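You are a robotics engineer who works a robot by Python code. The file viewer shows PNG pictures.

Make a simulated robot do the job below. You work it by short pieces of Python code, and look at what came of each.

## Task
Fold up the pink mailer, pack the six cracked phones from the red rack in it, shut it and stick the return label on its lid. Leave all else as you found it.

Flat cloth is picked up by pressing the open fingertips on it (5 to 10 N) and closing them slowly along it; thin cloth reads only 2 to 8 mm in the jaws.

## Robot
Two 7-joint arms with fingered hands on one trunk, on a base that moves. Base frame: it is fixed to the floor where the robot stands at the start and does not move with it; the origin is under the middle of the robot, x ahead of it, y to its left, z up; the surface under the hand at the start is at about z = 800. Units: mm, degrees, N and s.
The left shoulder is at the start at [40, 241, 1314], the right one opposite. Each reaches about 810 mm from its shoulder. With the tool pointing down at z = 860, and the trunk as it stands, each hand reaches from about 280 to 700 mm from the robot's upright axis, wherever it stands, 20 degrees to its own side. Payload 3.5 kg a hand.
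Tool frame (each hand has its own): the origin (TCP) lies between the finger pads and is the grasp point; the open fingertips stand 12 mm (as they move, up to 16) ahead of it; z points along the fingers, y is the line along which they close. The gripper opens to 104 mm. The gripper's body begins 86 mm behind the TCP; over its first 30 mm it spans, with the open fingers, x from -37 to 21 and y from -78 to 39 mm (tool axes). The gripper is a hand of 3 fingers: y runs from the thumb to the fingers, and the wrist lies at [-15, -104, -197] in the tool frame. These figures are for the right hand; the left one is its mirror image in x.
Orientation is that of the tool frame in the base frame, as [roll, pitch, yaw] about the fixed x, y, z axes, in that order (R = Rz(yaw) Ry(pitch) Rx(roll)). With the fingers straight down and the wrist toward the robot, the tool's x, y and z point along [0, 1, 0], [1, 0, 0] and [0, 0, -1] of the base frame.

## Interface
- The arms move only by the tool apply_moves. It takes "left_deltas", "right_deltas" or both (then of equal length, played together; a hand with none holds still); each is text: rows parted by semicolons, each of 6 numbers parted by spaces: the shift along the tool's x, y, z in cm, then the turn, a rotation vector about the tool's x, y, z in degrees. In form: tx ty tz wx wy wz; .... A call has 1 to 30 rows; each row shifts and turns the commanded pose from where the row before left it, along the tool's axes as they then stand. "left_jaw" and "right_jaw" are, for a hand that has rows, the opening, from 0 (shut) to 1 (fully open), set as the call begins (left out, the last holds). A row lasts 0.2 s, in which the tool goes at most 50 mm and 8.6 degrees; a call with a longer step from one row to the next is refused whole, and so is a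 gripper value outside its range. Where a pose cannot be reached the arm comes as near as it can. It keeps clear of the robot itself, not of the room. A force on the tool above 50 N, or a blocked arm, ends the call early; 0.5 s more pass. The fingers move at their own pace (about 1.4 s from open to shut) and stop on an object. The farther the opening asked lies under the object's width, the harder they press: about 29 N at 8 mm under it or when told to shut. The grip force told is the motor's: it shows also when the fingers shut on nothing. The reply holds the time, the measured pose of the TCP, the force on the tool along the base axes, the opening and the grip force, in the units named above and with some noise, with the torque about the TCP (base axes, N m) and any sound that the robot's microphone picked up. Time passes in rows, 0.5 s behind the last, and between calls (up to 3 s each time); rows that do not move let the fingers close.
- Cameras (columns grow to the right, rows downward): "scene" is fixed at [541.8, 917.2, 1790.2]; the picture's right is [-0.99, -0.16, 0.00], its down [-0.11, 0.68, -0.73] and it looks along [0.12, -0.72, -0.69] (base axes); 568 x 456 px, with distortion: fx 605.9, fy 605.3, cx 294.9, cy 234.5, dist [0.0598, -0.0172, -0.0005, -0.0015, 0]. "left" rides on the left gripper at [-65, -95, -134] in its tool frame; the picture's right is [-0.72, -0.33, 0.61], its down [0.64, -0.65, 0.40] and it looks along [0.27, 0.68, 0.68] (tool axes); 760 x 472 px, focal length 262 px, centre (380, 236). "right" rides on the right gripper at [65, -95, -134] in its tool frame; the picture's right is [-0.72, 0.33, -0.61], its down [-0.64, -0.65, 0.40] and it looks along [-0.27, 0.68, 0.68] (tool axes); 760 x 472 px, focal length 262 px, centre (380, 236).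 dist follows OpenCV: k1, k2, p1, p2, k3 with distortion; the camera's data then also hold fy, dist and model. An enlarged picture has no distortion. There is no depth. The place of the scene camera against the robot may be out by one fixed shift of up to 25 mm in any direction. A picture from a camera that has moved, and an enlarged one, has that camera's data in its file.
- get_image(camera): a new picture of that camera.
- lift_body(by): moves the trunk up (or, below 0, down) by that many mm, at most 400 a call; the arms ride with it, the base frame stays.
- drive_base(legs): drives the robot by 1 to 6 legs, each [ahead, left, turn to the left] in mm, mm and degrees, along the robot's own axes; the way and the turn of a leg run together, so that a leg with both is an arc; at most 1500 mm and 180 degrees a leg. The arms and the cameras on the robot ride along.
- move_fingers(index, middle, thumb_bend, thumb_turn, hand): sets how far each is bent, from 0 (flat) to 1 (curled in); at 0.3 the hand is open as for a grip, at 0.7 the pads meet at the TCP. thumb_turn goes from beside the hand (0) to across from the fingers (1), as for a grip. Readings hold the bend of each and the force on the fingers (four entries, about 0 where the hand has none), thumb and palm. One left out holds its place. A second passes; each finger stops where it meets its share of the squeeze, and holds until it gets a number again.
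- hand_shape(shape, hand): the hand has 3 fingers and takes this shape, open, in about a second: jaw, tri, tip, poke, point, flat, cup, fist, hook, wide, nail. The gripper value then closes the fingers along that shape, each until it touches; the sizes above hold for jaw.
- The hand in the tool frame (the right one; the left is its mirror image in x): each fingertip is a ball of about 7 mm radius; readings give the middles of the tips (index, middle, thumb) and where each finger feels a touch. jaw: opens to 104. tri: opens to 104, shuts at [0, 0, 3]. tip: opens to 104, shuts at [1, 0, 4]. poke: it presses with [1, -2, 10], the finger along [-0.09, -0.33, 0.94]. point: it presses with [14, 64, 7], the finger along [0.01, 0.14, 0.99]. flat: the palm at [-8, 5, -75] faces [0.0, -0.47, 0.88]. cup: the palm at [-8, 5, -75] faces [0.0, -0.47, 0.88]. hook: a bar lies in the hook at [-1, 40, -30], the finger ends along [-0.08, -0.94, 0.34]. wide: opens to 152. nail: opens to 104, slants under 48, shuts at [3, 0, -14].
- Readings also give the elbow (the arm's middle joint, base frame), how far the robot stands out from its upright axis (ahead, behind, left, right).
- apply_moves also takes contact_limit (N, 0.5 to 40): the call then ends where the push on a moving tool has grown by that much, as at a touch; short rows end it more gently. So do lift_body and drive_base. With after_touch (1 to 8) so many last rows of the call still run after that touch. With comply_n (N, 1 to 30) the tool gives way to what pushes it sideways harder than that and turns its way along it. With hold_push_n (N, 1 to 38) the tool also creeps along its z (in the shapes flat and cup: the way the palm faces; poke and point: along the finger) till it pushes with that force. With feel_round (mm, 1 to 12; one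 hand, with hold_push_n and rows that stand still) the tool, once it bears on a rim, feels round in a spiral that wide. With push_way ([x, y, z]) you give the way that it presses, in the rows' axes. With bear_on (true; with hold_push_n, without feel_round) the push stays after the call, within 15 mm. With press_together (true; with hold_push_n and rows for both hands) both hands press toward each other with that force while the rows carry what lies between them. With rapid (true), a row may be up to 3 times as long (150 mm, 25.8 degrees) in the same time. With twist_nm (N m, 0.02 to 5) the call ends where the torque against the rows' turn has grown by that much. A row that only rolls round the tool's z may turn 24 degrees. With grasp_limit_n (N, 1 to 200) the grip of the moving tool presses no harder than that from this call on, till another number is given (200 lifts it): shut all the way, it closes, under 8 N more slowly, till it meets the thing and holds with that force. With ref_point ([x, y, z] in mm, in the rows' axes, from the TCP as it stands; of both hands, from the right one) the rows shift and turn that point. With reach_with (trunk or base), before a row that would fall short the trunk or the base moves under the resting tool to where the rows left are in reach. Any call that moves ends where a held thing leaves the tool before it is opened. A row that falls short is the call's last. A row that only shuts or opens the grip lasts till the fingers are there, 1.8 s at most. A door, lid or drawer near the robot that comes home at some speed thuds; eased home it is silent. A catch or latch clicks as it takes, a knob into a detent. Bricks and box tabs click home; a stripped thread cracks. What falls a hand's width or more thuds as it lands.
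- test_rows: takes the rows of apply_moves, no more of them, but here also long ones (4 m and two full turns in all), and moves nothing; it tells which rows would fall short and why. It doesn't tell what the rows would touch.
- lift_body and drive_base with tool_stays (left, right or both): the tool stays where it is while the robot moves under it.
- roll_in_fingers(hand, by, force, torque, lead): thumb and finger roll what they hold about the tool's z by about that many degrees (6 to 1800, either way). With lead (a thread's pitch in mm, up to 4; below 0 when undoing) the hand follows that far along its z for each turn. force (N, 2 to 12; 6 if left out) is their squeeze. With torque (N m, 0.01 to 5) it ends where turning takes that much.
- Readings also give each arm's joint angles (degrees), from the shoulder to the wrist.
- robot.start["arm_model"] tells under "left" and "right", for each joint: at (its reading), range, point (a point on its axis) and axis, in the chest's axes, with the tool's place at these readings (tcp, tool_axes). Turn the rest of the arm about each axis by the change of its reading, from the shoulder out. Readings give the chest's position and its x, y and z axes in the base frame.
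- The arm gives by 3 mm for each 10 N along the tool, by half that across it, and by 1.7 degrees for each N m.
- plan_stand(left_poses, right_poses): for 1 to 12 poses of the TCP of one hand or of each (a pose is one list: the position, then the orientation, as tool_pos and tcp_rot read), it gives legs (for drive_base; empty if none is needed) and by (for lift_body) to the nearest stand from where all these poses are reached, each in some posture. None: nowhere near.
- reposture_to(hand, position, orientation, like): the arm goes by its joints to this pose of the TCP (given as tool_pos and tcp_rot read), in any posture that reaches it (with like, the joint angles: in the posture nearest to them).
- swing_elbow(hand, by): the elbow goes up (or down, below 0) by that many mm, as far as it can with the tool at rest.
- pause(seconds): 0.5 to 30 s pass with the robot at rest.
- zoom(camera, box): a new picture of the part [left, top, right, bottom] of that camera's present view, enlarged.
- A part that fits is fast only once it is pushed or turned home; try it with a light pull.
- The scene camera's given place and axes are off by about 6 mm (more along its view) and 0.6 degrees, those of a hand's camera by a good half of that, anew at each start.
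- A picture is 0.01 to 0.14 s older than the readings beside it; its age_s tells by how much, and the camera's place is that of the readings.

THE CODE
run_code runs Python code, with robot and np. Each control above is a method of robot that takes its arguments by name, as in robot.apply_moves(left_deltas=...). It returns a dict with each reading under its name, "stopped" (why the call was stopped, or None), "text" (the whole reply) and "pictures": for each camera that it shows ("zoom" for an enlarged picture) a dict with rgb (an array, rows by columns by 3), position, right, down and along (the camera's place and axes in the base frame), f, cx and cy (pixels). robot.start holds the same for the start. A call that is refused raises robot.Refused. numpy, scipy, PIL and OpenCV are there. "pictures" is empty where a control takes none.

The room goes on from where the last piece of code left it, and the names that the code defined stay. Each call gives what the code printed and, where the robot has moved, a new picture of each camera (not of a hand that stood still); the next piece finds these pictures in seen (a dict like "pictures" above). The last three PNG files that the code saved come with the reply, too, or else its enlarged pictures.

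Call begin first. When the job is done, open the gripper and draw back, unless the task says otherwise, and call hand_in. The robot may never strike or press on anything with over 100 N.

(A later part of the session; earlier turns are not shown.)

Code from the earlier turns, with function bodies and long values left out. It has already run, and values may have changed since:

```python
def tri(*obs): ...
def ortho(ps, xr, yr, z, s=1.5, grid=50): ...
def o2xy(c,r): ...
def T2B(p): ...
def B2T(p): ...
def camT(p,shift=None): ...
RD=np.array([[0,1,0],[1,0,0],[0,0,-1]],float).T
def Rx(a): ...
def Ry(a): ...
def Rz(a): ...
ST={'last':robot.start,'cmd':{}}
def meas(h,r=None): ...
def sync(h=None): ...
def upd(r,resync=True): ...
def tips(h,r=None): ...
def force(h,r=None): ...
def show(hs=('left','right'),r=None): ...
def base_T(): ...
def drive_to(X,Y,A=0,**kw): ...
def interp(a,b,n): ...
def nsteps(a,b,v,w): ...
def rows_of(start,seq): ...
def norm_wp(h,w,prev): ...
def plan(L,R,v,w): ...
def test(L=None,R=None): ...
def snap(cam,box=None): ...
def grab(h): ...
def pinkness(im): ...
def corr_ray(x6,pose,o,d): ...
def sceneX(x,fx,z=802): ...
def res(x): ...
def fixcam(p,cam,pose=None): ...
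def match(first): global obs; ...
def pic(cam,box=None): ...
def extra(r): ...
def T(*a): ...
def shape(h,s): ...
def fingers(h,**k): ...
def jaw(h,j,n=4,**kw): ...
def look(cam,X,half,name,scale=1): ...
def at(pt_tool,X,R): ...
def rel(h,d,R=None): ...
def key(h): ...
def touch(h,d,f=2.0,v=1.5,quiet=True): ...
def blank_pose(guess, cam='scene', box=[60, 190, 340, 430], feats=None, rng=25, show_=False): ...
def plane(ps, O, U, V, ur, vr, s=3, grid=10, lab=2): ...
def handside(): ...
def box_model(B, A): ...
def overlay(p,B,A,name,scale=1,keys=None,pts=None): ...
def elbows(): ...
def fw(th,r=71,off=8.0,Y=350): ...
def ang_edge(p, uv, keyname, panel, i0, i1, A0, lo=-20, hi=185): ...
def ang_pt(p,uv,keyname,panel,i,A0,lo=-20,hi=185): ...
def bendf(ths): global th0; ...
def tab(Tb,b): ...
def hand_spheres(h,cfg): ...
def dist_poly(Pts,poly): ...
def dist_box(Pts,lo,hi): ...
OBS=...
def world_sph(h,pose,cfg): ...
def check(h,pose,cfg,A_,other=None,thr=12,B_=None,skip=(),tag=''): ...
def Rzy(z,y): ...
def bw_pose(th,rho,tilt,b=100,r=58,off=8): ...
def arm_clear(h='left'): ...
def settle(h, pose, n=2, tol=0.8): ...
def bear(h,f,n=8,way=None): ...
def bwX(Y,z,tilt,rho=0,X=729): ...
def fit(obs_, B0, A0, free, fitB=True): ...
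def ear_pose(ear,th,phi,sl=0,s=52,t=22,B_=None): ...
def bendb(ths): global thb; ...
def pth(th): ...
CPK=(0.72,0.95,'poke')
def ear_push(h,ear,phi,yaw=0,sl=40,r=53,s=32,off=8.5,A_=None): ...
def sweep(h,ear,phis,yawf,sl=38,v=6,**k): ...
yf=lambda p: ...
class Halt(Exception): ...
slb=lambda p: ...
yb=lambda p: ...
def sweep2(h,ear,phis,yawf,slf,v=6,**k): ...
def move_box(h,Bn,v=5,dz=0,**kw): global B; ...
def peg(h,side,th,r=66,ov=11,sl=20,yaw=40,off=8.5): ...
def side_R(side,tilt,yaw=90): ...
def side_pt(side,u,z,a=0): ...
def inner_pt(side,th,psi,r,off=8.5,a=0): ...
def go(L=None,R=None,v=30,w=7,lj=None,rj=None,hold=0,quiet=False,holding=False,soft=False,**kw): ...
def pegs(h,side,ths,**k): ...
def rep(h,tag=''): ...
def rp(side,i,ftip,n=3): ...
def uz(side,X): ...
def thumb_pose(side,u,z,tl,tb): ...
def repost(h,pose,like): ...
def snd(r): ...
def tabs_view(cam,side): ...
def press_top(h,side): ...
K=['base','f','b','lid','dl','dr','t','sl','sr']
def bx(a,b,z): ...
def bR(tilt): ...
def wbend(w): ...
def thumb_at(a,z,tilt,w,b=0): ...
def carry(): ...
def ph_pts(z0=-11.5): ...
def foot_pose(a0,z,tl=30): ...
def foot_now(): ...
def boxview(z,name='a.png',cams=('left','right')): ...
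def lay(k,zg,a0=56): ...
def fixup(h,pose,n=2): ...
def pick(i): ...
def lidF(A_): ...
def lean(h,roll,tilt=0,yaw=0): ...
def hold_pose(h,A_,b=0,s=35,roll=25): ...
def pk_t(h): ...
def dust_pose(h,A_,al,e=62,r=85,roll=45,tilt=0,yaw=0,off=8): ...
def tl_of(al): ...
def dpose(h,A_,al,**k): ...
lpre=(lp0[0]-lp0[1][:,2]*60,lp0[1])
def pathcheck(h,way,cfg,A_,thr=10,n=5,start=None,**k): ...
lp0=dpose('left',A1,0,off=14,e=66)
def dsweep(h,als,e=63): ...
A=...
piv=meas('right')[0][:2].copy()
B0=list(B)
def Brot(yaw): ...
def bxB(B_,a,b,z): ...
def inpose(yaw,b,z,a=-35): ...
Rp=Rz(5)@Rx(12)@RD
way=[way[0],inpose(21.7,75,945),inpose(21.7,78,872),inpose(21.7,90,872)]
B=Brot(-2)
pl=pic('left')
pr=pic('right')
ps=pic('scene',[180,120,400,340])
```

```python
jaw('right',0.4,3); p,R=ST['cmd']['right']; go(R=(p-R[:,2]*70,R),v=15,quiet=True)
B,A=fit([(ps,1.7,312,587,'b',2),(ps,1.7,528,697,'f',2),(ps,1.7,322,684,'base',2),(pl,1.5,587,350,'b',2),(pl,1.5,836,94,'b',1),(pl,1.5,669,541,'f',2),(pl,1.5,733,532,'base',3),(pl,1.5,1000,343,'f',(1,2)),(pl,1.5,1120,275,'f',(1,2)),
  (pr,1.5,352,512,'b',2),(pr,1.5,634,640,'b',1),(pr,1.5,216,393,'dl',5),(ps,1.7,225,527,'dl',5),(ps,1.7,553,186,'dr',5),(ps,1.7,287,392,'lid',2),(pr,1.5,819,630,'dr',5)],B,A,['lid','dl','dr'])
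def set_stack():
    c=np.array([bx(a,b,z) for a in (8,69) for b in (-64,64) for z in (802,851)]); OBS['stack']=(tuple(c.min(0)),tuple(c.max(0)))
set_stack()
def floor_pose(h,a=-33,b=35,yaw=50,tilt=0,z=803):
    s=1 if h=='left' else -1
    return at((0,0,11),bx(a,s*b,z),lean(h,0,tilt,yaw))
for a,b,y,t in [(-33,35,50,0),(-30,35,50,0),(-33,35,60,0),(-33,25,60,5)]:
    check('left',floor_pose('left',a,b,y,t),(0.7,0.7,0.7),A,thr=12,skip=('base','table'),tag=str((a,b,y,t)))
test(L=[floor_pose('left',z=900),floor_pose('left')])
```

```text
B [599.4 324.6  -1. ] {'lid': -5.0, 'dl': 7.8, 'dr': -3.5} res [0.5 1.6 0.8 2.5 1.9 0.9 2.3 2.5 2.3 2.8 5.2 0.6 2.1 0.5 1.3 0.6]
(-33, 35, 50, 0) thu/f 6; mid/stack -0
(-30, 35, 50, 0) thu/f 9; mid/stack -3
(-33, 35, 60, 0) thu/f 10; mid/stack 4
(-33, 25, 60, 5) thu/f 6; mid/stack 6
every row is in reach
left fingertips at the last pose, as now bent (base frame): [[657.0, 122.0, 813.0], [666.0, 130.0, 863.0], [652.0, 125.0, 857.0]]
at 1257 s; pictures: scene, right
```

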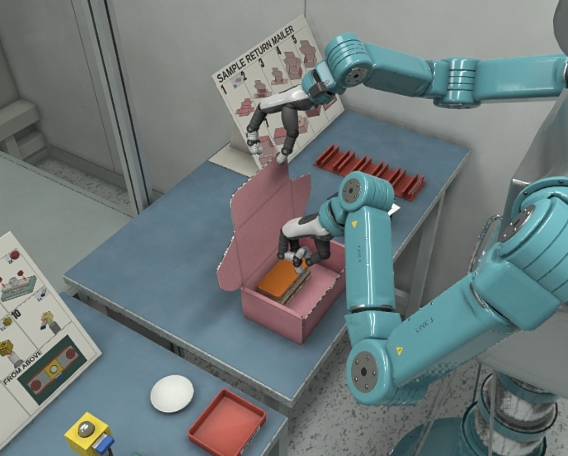

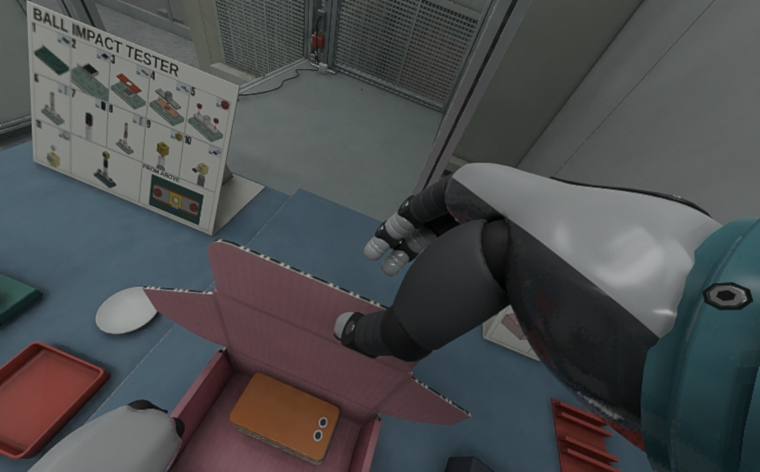

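```python
fpL=floor_pose('left',-35,28,68)
check('left',fpL,(0.7,0.7,0.7),A,thr=12,skip=('base','table'))
def lam(al): return float(np.interp(al,[0,15,37,70,90,110,135,145],[-5,-2,6,5,2,-5,-15,-17]))
def dpose2(h,al,e=65,r=68,off=8,lm=None):
    l=lam(al) if lm is None else lm
    return dust_pose(h,{**A,'lid':l},al,e=e,r=r,roll=52,tilt=tl_of(al)+min(l+5,0)*0.7,off=off)
rp0=dpose2('right',-3,off=15,e=67); rpre=(rp0[0]-rp0[1][:,2]*55,rp0[1])
for al in (0,20,45,70,90,115,135,142):
    check('right',dpose2('right',al),CPK,{**A,'lid':lam(al),'dr':al},other=(fpL,(0.7,0.7,0.7)),thr=14,tag=str(al))
Rway=[(np.array([640,200,1125.]),lean('right',30)),(np.array([650,110,1040.]),lean('right',45)),rpre]
pathcheck('right',Rway+[rp0],CPK,A)
Lway=[floor_pose('left',-35,28,68,z=925),floor_pose('left',-35,28,68,z=850)]
pathcheck('left',Lway,(0.7,0.7,0.7),A)
test(L=Lway+[fpL]*6,R=Rway+[rp0]+[dpose2('right',al) for al in (0,45,90,140)])
```

```text
thu/f 12; mid/stack 10
0 ind/dr 3; thu/dr 11
20 ind/dr 3; thu/dr 11
45 ind/dr 3; thu/dr 14
70 ind/dr 1
90 ind/dr 0
115 ind/dr -0
135 ind/dr -0
142 ind/dr -1; mid/dr 13
  way 3 3 [693. 146. 957.] ['ind/dr 9']
  way 3 4 [694. 155. 951.] ['ind/dr 10', 'thu/dr 8']
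every row is in reach
left fingertips at the last pose, as now bent (base frame): [[652.0, 117.0, 813.0], [664.0, 122.0, 863.0], [649.0, 121.0, 857.0]]
right fingertips at the last pose, as now bent (base frame): [[723.0, -2.0, 971.0], [718.0, -11.0, 957.0], [676.0, 27.0, 956.0]]
at 1257 s; pictures: scene
```

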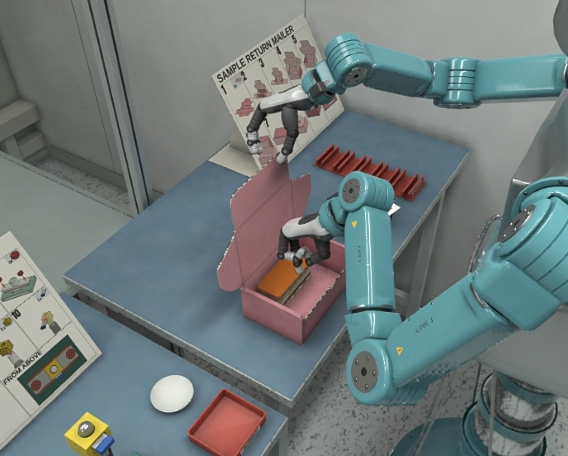

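```python
go(R=Rway[0],v=25,quiet=True); shape('right','poke'); go(R=Rway[1:],v=25,quiet=True); fixup('right',rpre); arm_clear('right')
shape('left','jaw'); jaw('left',0.0,6,grasp_limit_n=40)
go(L=Lway[0],v=20,w=6,quiet=True); fixup('left',Lway[0]); arm_clear('left')
r=go(L=floor_pose('left',-35,28,68,z=812),v=5,contact_limit=3); print(r['left_joint angles'])
r=touch('left',(0,0,-14),f=3); print(tips('left'))
r=bear('left',24); show(['left'])
r=go(R=rp0,v=8,quiet=True); show()
pl=pic('left'); pr=pic('right')
overlay(pl,B,A,'a.png',1.5,keys=K); overlay(pr,B,A,'b.png',1.5,keys=K);
```

```text
right elbow [ 332. -163. 1104.] wrist [ 587.  -53. 1093.] {}
left elbow [ 337.  632. 1081.] wrist [ 542.  458. 1134.] {}
L p [564.8 353.  825.5] z [ 0. -0. -1.] y [ 0.36 -0.93  0.  ] F [0.3 0.8 0.3] w 0.0 gf 29.0 ff [0.0, 0.1, 0.0, 0.0, 0.0, 0.0]
  stop: None ['stops so far: 1']
[29.1, 26.4, -45.7, 86.4, 58.3, -57.0, -38.6]
  (touch)
[[559.62 351.4  810.  ]
 [578.08 358.83 811.2 ]
 [567.79 353.27 813.6 ]]
L p [566.7 351.4 811.7] z [ 0.01 -0.01 -1.  ] y [ 0.36 -0.93  0.02] F [-4.9 -0.8 23.5] w 0.0 gf 29.4 ff [0.1, 0.0, 0.1, 0.0, 0.0, 0.1]
  stop: None ['left_still pressing with: 24', 'stops so far: 1']
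L p [566.8 351.4 811.7] z [ 0.01 -0.01 -1.  ] y [ 0.36 -0.93  0.02] F [-5.  -0.7 23.8] w 0.0 gf 28.8 ff [0.0, 0.0, 0.0, 0.1, 0.0, 0.0]
R p [693.4 153.2 949.4] z [ 0.01  0.79 -0.61] y [ 1.   -0.01  0.  ] F [-0.3  0.1 -0.6] w 0.0 gf 0.1 ff [0.1, 0.0, 0.1, 0.0, 0.1, 0.0]
  stop: None ['left_still pressing with: 24', 'stops so far: 1']
at 1287 s; pictures: scene, right, left, a.png, b.png
```

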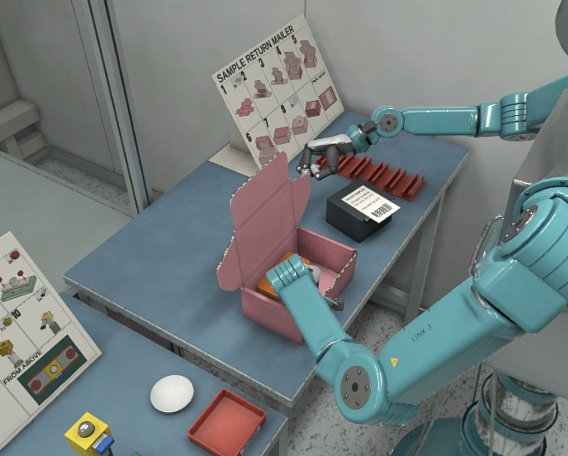

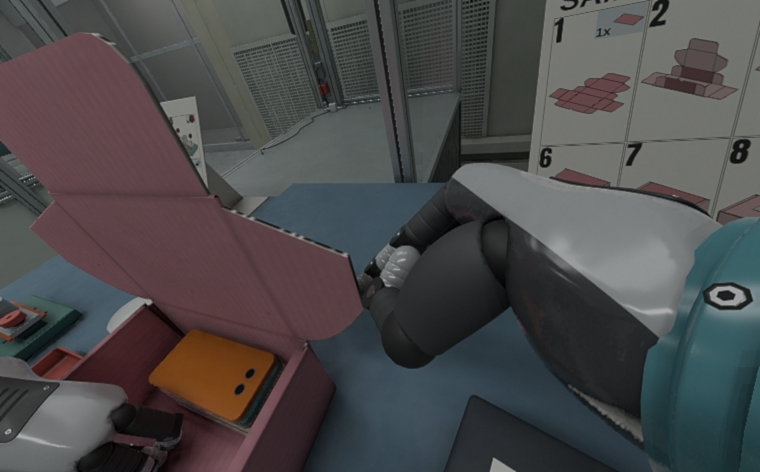

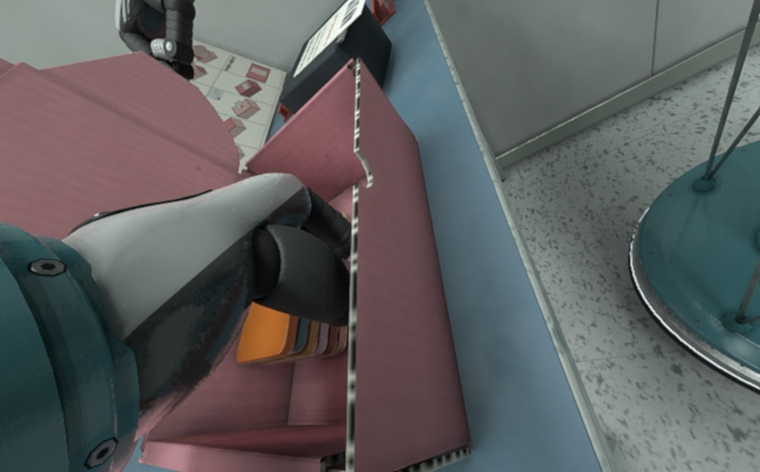

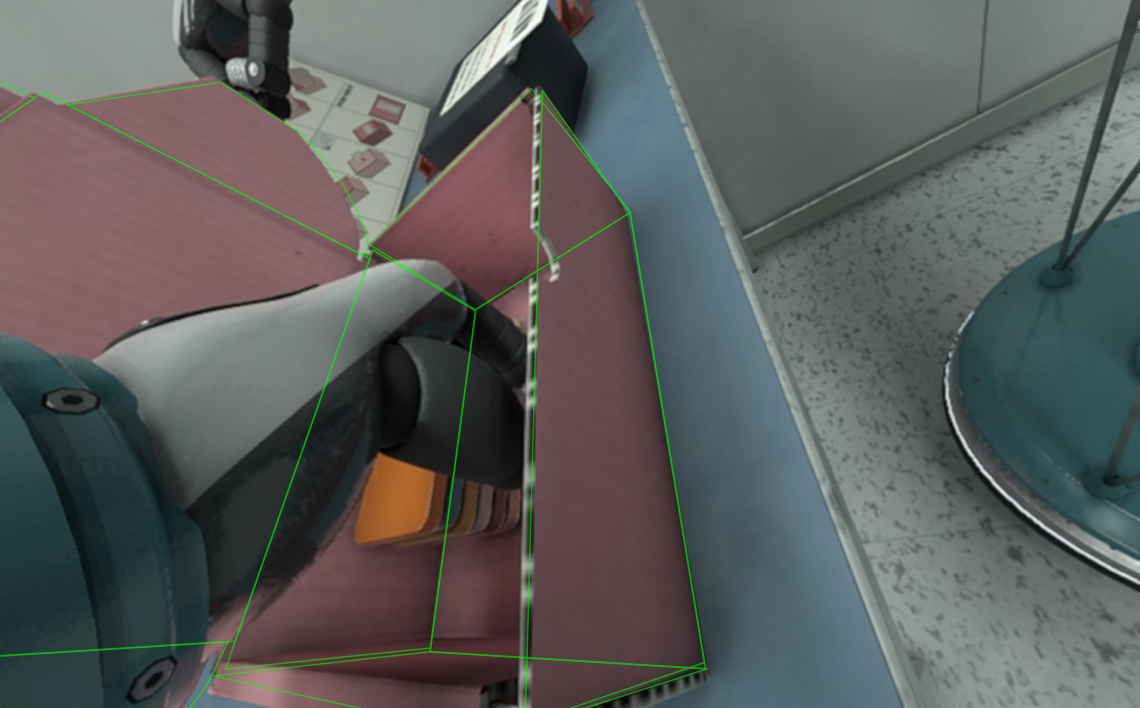

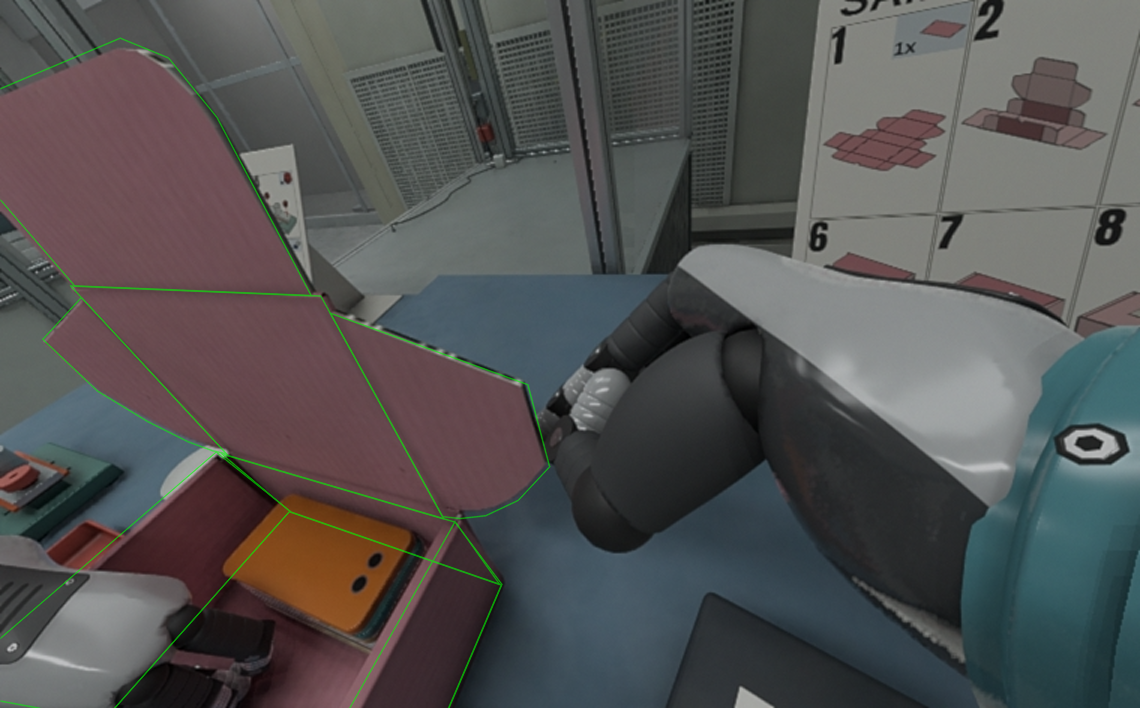

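```python
def dsweep(h,als,**k):
    way=[dpose2(h,al,**k) for al in als]
    r=go(**{key(h):way},v=5,w=3,quiet=True); print(als[-1],'F',force('left').round(1),force('right').round(1),r[h+'_finger forces'],snd(r)); return r
def ov(A_,cams=('left','right','scene'),sc=1.3):
    global pl,pr,ps
    for c,n in zip(cams,('a.png','b.png','c.png')):
        if c=='scene': ps=pic('scene',[180,120,400,340]); overlay(ps,B,A_,n,1.7,keys=K)
        elif c=='left': pl=pic('left'); overlay(pl,B,A_,n,1.5,keys=K)
        else: pr=pic('right'); overlay(pr,B,A_,n,1.5,keys=K)
dsweep('right',[0,8,15,25,37,45],e=64)
ov({**A,'lid':lam(45),'dr':45})
```

```text
45 F [-5.6 -0.4 24.3] [ 2.1 -1.3  0. ] [1.7, 0.0, 0.0, 0.0, 0.1, 0.0] None
at 1291 s; pictures: scene, right, a.png, b.png, c.png
```

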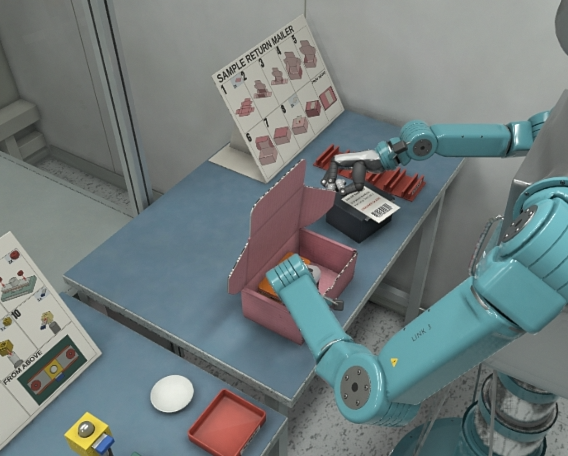

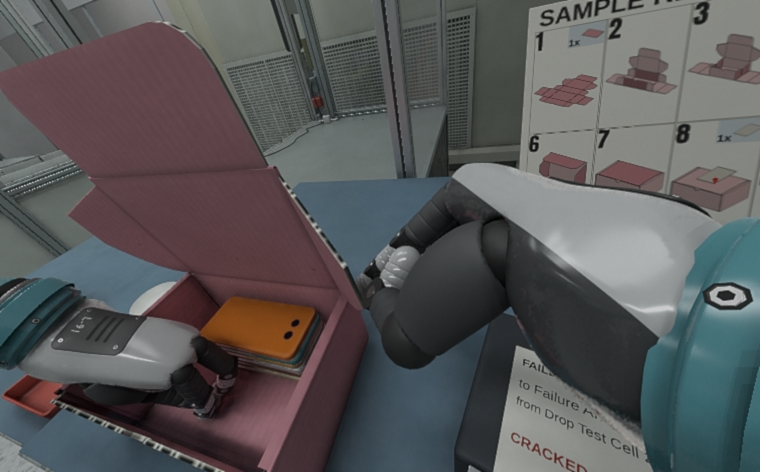

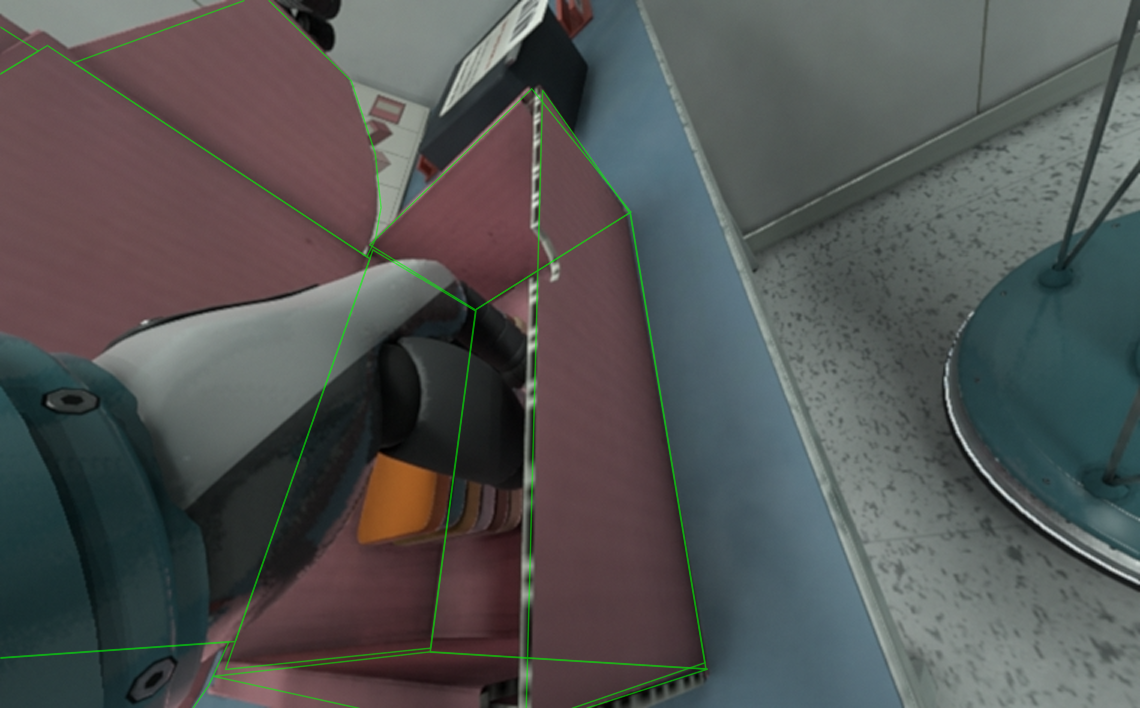

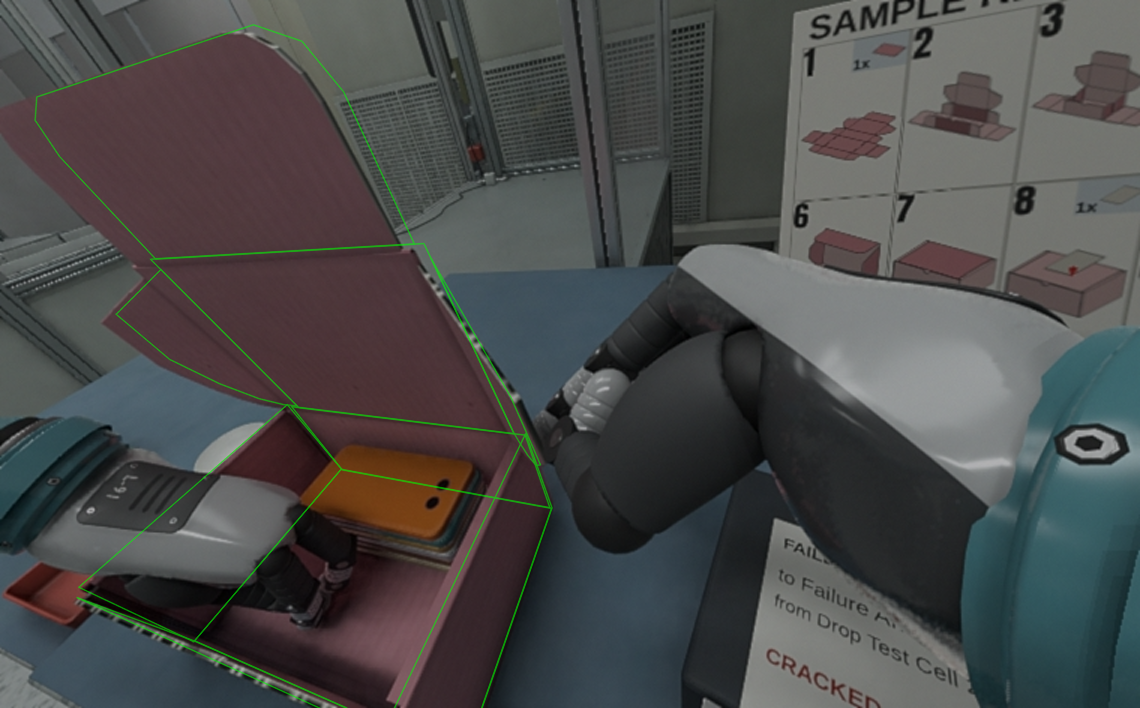

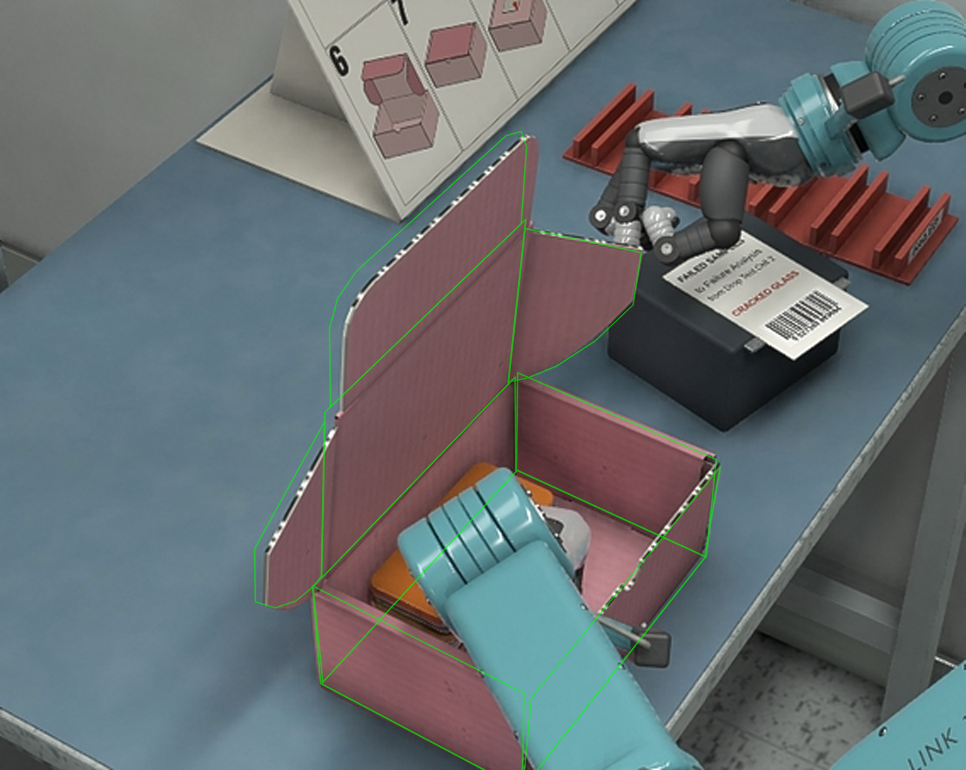

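```python
def lam(al): return float(np.interp(al,[0,15,37,70,90,110,135,145],[-5,-1,8,8,5,-2,-12,-15]))
dsweep('right',[50,60,70],e=64); dsweep('right',[80,88,95],e=64)
ov({**A,'lid':lam(95),'dr':95},('right','scene'))
```

```text
70 F [-5.   0.1 22.8] [ 0.9 -0.8  1.1] [1.5, 0.1, 0.1, 0.0, 0.1, 0.0] None
95 F [-4.9 -0.4 23.9] [ 0.6 -2.   0.4] [1.5, 0.0, 0.0, 0.1, 0.0, 0.1] None
at 1295 s; pictures: scene, right, a.png, b.png
```

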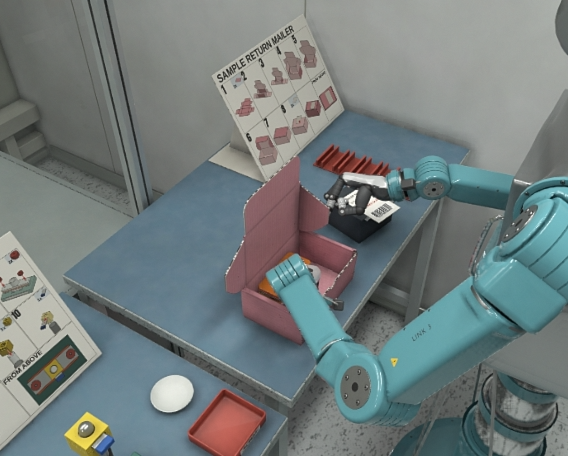

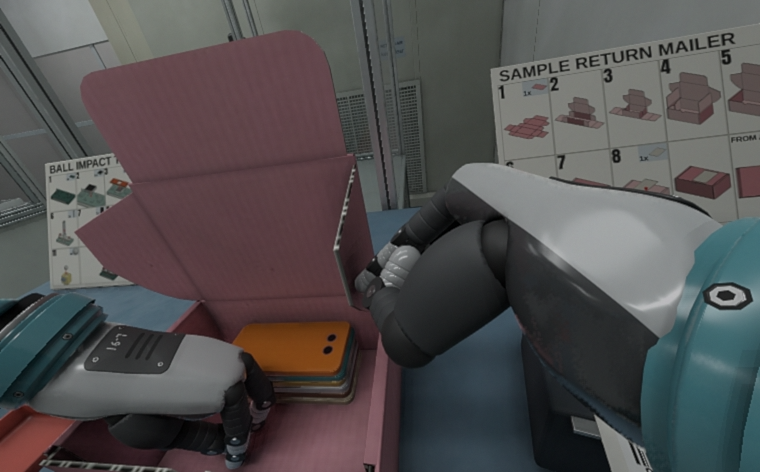

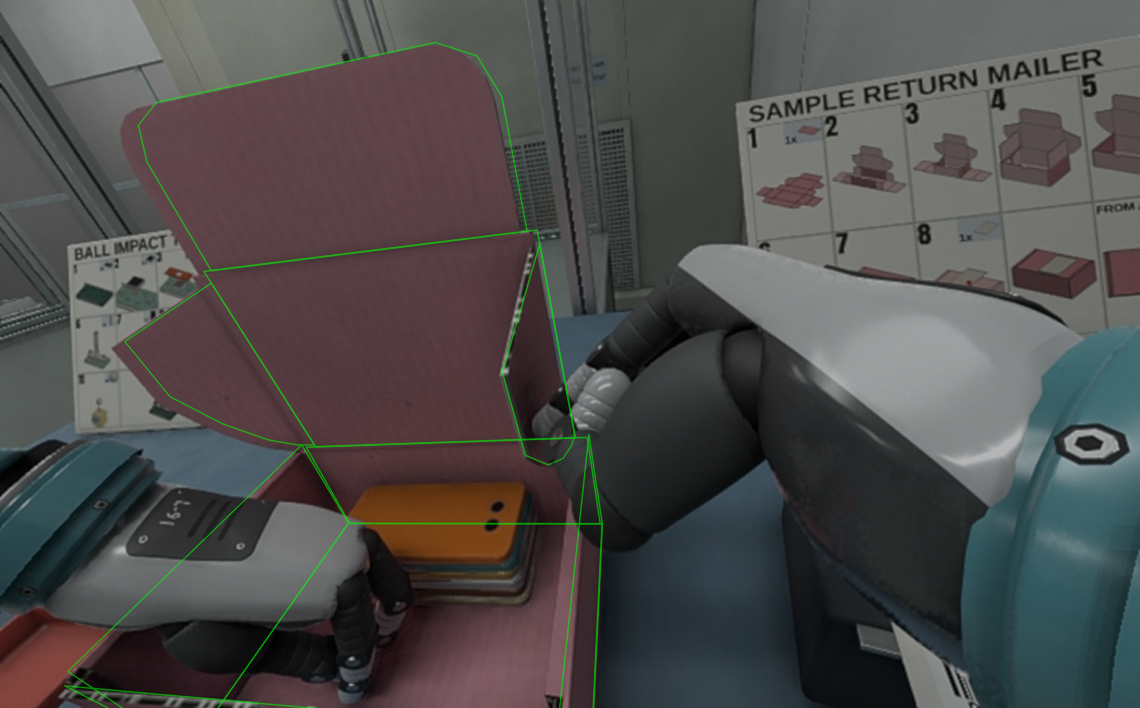

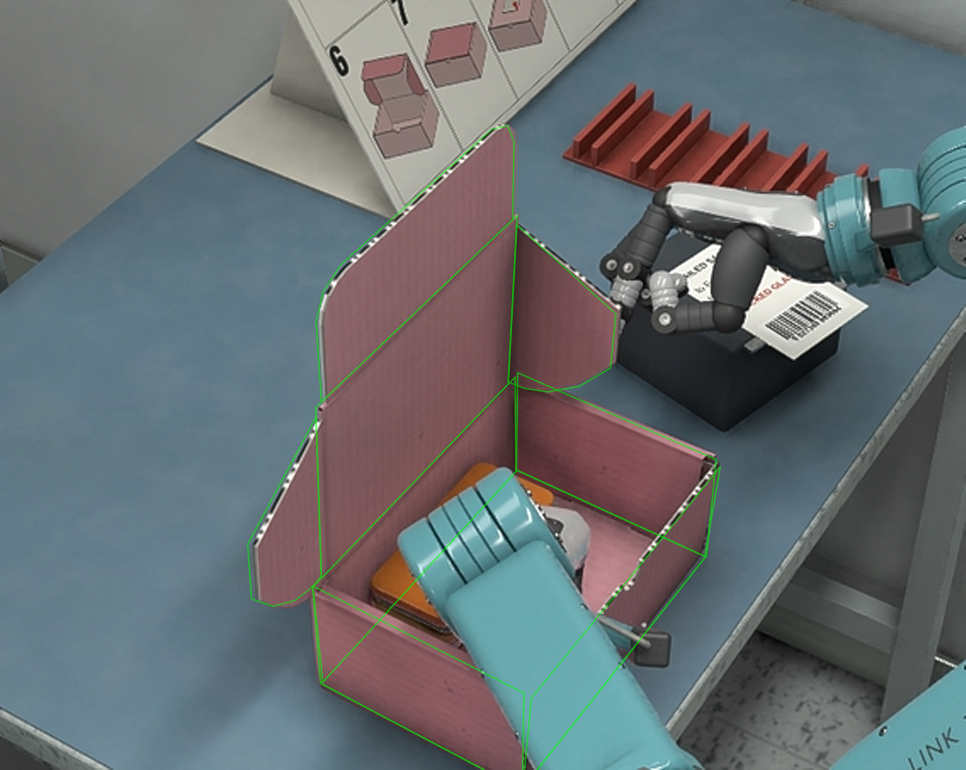

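```python
def lam(al): return float(np.interp(al,[0,15,37,70,90,110,135,145],[-5,-1,8,8,5,-1,-10,-12]))
dsweep('right',[103,110,118,126,135],e=62)
pr=pic('right'); overlay(pr,B,{**A,'lid':lam(135),'dr':135},'c.png',1.5,keys=K)
r=go(R=[dpose2('right',al,e=62,lm=l) for al,l in ((120,-8),(105,-5),(90,-3),(75,-3))],v=5,w=3,quiet=True); show()
ov({**A,'lid':-4,'dr':97},('right','scene'))
```

```text
135 F [-4.3 -0.6 22.8] [-1.1 -2.4 -0.1] [2.0, 0.0, 0.1, 0.1, 0.0, 0.1] None
L p [567.3 351.3 811.6] z [ 0.01 -0.01 -1.  ] y [ 0.36 -0.93  0.02] F [-3.3  0.1 22.3] w 0.0 gf 28.8 ff [0.0, 0.0, 0.0, 0.1, 0.0, 0.0]
R p [614.1 197.5 956.7] z [ 0.24  0.76 -0.6 ] y [ 0.97 -0.2   0.14] F [-0.5 -0.5  0.9] w 0.0 gf 0.0 ff [0.1, 0.0, 0.0, 0.1, 0.1, 0.0]
  stop: None ['left_still pressing with: 24', 'stops so far: 1']
at 1302 s; pictures: scene, right, c.png, a.png, b.png
```

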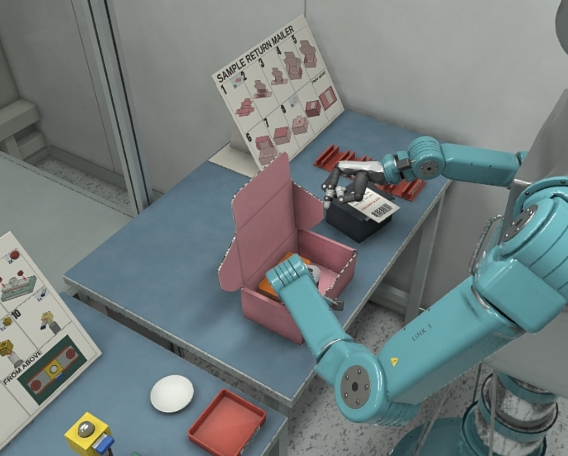

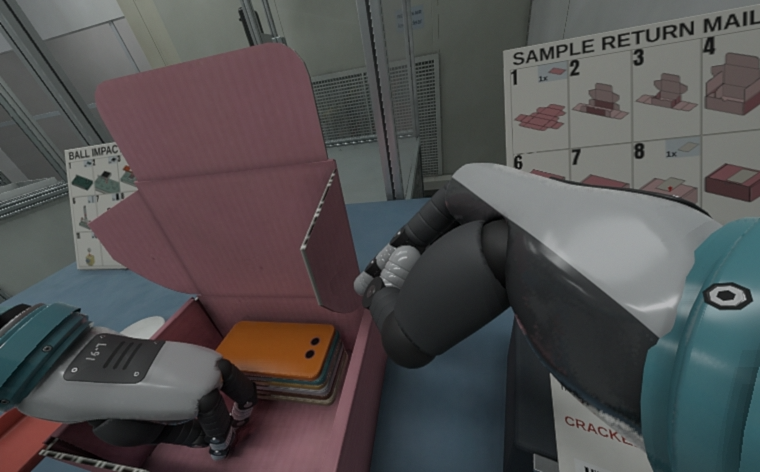

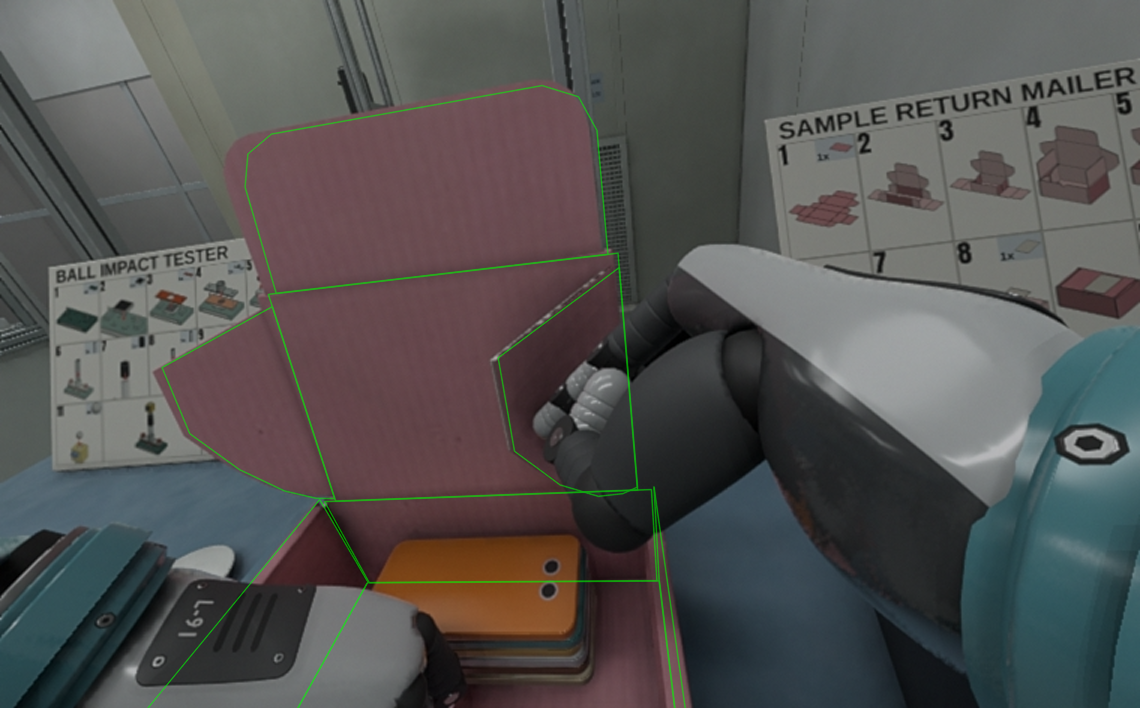

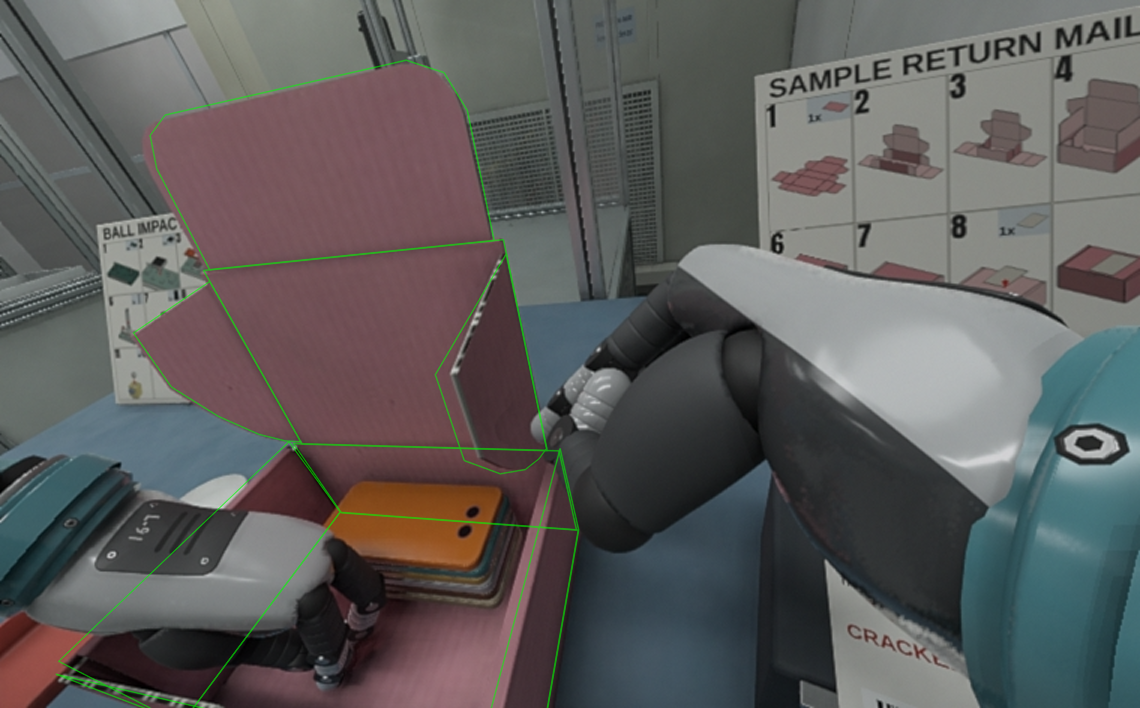

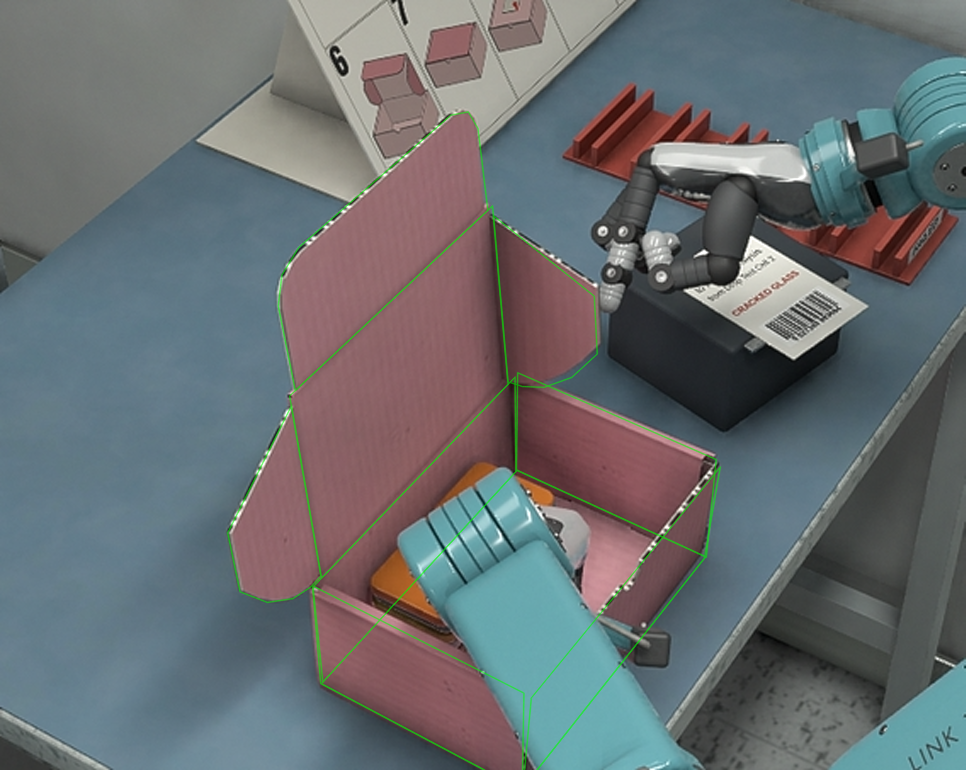

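```python
_,A_=fit([(pr,1.5,454,373,'dr',5),(pr,1.5,478,456,'dr',4),(pr,1.5,503,241,'lid',1),(ps,1.7,595,285,'dr',5),(ps,1.7,291,395,'lid',2)],B,{**A,'dr':90},['lid','dr'],fitB=False)
dsweep('right',[90,103,118,130,137,142],e=61)
r=go(R=[dpose2('right',al,e=62,lm=l) for al,l in ((125,-8),(110,-5),(95,-3),(78,-3))],v=5,w=3,quiet=True)
ov({**A,'lid':-4,'dr':95},('right',))
```

```text
B [599.4 324.6  -1. ] {'lid': -4.8, 'dr': 91.6} res [1.2 1.  1.4 2.6 2.4]
142 F [-4.2 -2.  22.1] [-1.8 -1.9  1.1] [1.7, 0.0, 0.0, 0.1, 0.0, 0.0] None
at 1310 s; pictures: scene, a.png
```

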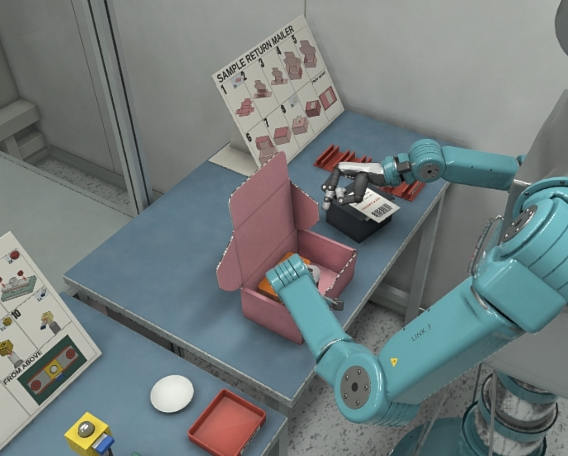

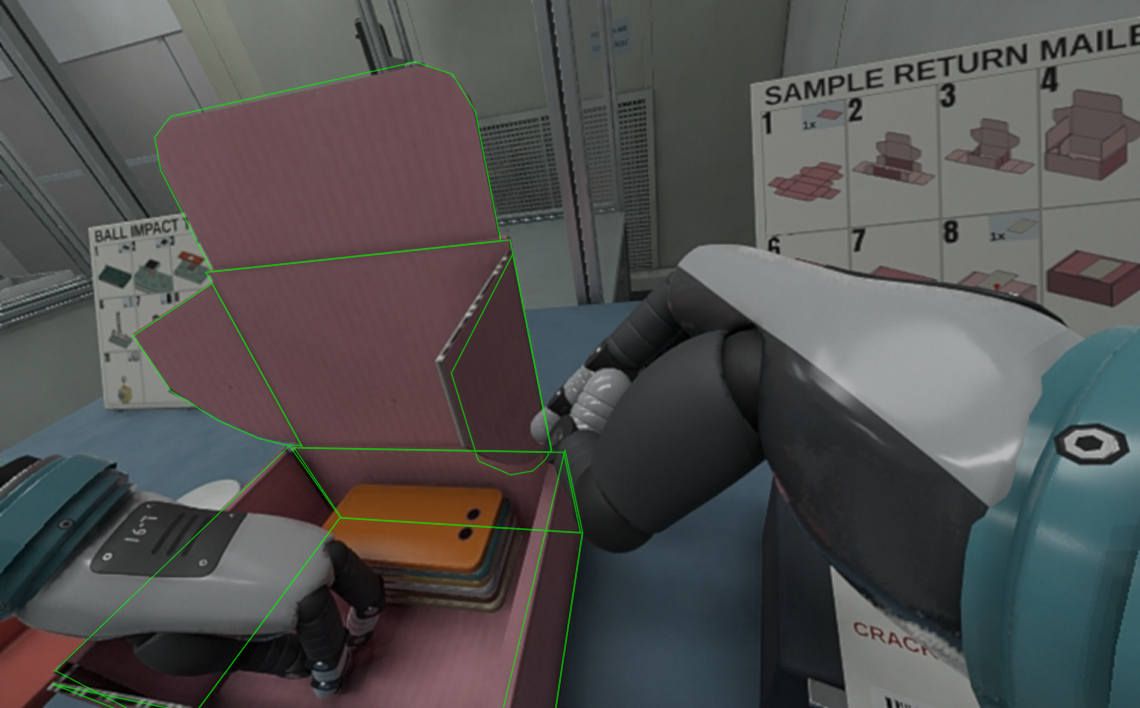

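```python
_,A=fit([(pr,1.5,438,361,'dr',5),(pr,1.5,464,445,'dr',4),(pr,1.5,508,240,'lid',1),(pr,1.5,136,334,'dl',5)],B,{**A,'dr':100},['lid','dr'],fitB=False)
sync('left'); go(L=rel('left',(-1.5,0,6)),v=2,quiet=True); go(L=floor_pose('left',-35,28,68,z=930),v=12,quiet=True)
fpR=floor_pose('right',-35,24,68)
check('right',fpR,(0.7,0.7,0.7),A,thr=14,skip=('base','table'))
def lam(al): return float(np.interp(al,[0,15,37,70,90,110,135,145],[-6,-2,7,7,4,-2,-10,-12]))
lp0=dpose2('left',5,off=15,e=67); lpre=(lp0[0]-lp0[1][:,2]*55,lp0[1])
Lway=[(np.array([570,470,1000.]),lean('left',15,0,30)),(np.array([630,545,1020.]),lean('left',45)),lpre]
pathcheck('left',Lway+[lp0],CPK,A)
Rway=[(bx(-25,-110,975),lean('right',25,5,30)),floor_pose('right',-38,30,68,z=935),floor_pose('right',-35,24,68,z=850)]
pathcheck('right',Rway,(0.7,0.7,0.7),A)
for al in (0,20,45,70,90,115,135,142):
    check('left',dpose2('left',al),CPK,{**A,'lid':lam(al),'dl':al},other=(fpR,(0.7,0.7,0.7)),thr=14,tag=str(al))
test(R=Rway+[fpR]*5,L=Lway+[lp0]+[dpose2('left',al) for al in (0,45,90,140)])
```

```text
B [599.4 324.6  -1. ] {'lid': -6.0, 'dr': 100.8} res [0.4 2.3 2.6 1.4]
L p [564.4 354.6 928.5] z [-0.    0.01 -1.  ] y [ 0.36 -0.93 -0.01] F [ 0.3 -1.1 -0.1] w 0.0 gf 29.0 ff [0.0, 0.1, 0.1, 0.0, 0.0, 0.1]
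  stop: None ['stops so far: 1']
Traceback (most recent call last):
  File "code131", line 2, in <module>
    sync('left'); go(L=rel('left',(-1.5,0,6)),v=2,quiet=True); go(L=floor_pose('left',-35,28,68,z=930),v=12,quiet=True)
                                                               ~~^^^^^^^^^^^^^^^^^^^^^^^^^^^^^^^^^^^^^^^^^^^^^^^^^^^^^^
  File "code67", line 28, in go
    if not soft: raise Halt(bad)
                 ^^^^^^^^^^^^^^^
Halt: off left 12.6 mm 0.4 deg
at 1314 s; pictures: scene, left
```

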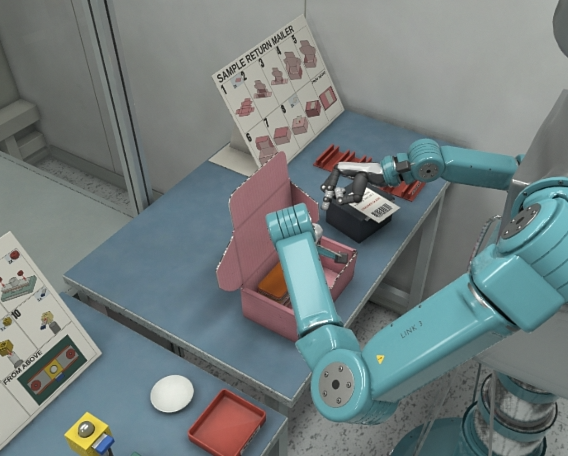

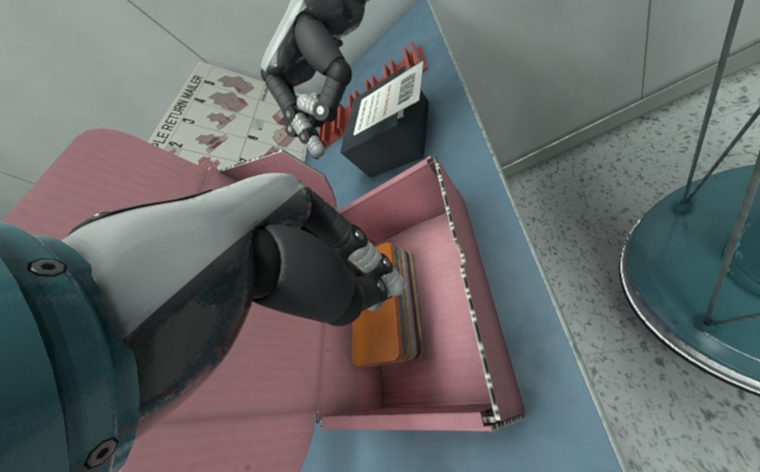

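```python
fpR=floor_pose('right',-35,24,68)
check('right',fpR,(0.7,0.7,0.7),A,thr=14,skip=('base','table'))
def lam(al): return float(np.interp(al,[0,15,37,70,90,110,135,145],[-6,-2,7,7,4,-2,-10,-12]))
lp0=dpose2('left',5,off=15,e=67); lpre=(lp0[0]-lp0[1][:,2]*55,lp0[1])
Lway=[(np.array([570,470,1000.]),lean('left',15,0,30)),(np.array([630,545,1020.]),lean('left',45)),lpre]
pathcheck('left',Lway+[lp0],CPK,A)
Rway=[(bx(-25,-130,975),lean('right',30,5,25)),floor_pose('right',-42,30,68,z=935),floor_pose('right',-35,24,68,z=850)]
pathcheck('right',Rway,(0.7,0.7,0.7),A)
for al in (0,20,45,70,90,115,135,142):
    check('left',dpose2('left',al),CPK,{**A,'lid':lam(al),'dl':al},other=(fpR,(0.7,0.7,0.7)),thr=14,tag=str(al))
test(R=Rway+[fpR]*5,L=Lway+[lp0]+[dpose2('left',al) for al in (0,45,90,140)])
```

```text
thu/f 12; mid/stack 10
  way 3 4 [690. 493. 952.] ['thu/dl 9']
  way 1 1 [566. 235. 963.] ['mid/dr -4']
0 ind/dl 3; thu/dl 11
20 ind/dl 3; thu/dl 11
45 ind/dl 3; thu/dl 13
70 ind/dl 1
90 ind/dl 0
115 ind/dl -0
135 ind/dl -1
142 ind/dl -1; mid/dl 14
every row is in reach
left fingertips at the last pose, as now bent (base frame): [[731.0, 111.0, 964.0], [737.0, 121.0, 950.0], [737.0, 117.0, 959.0]]
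right fingertips at the last pose, as now bent (base frame): [[632.0, 69.0, 811.0], [637.0, 59.0, 861.0], [627.0, 70.0, 855.0]]
at 1314 s; pictures: scene
```

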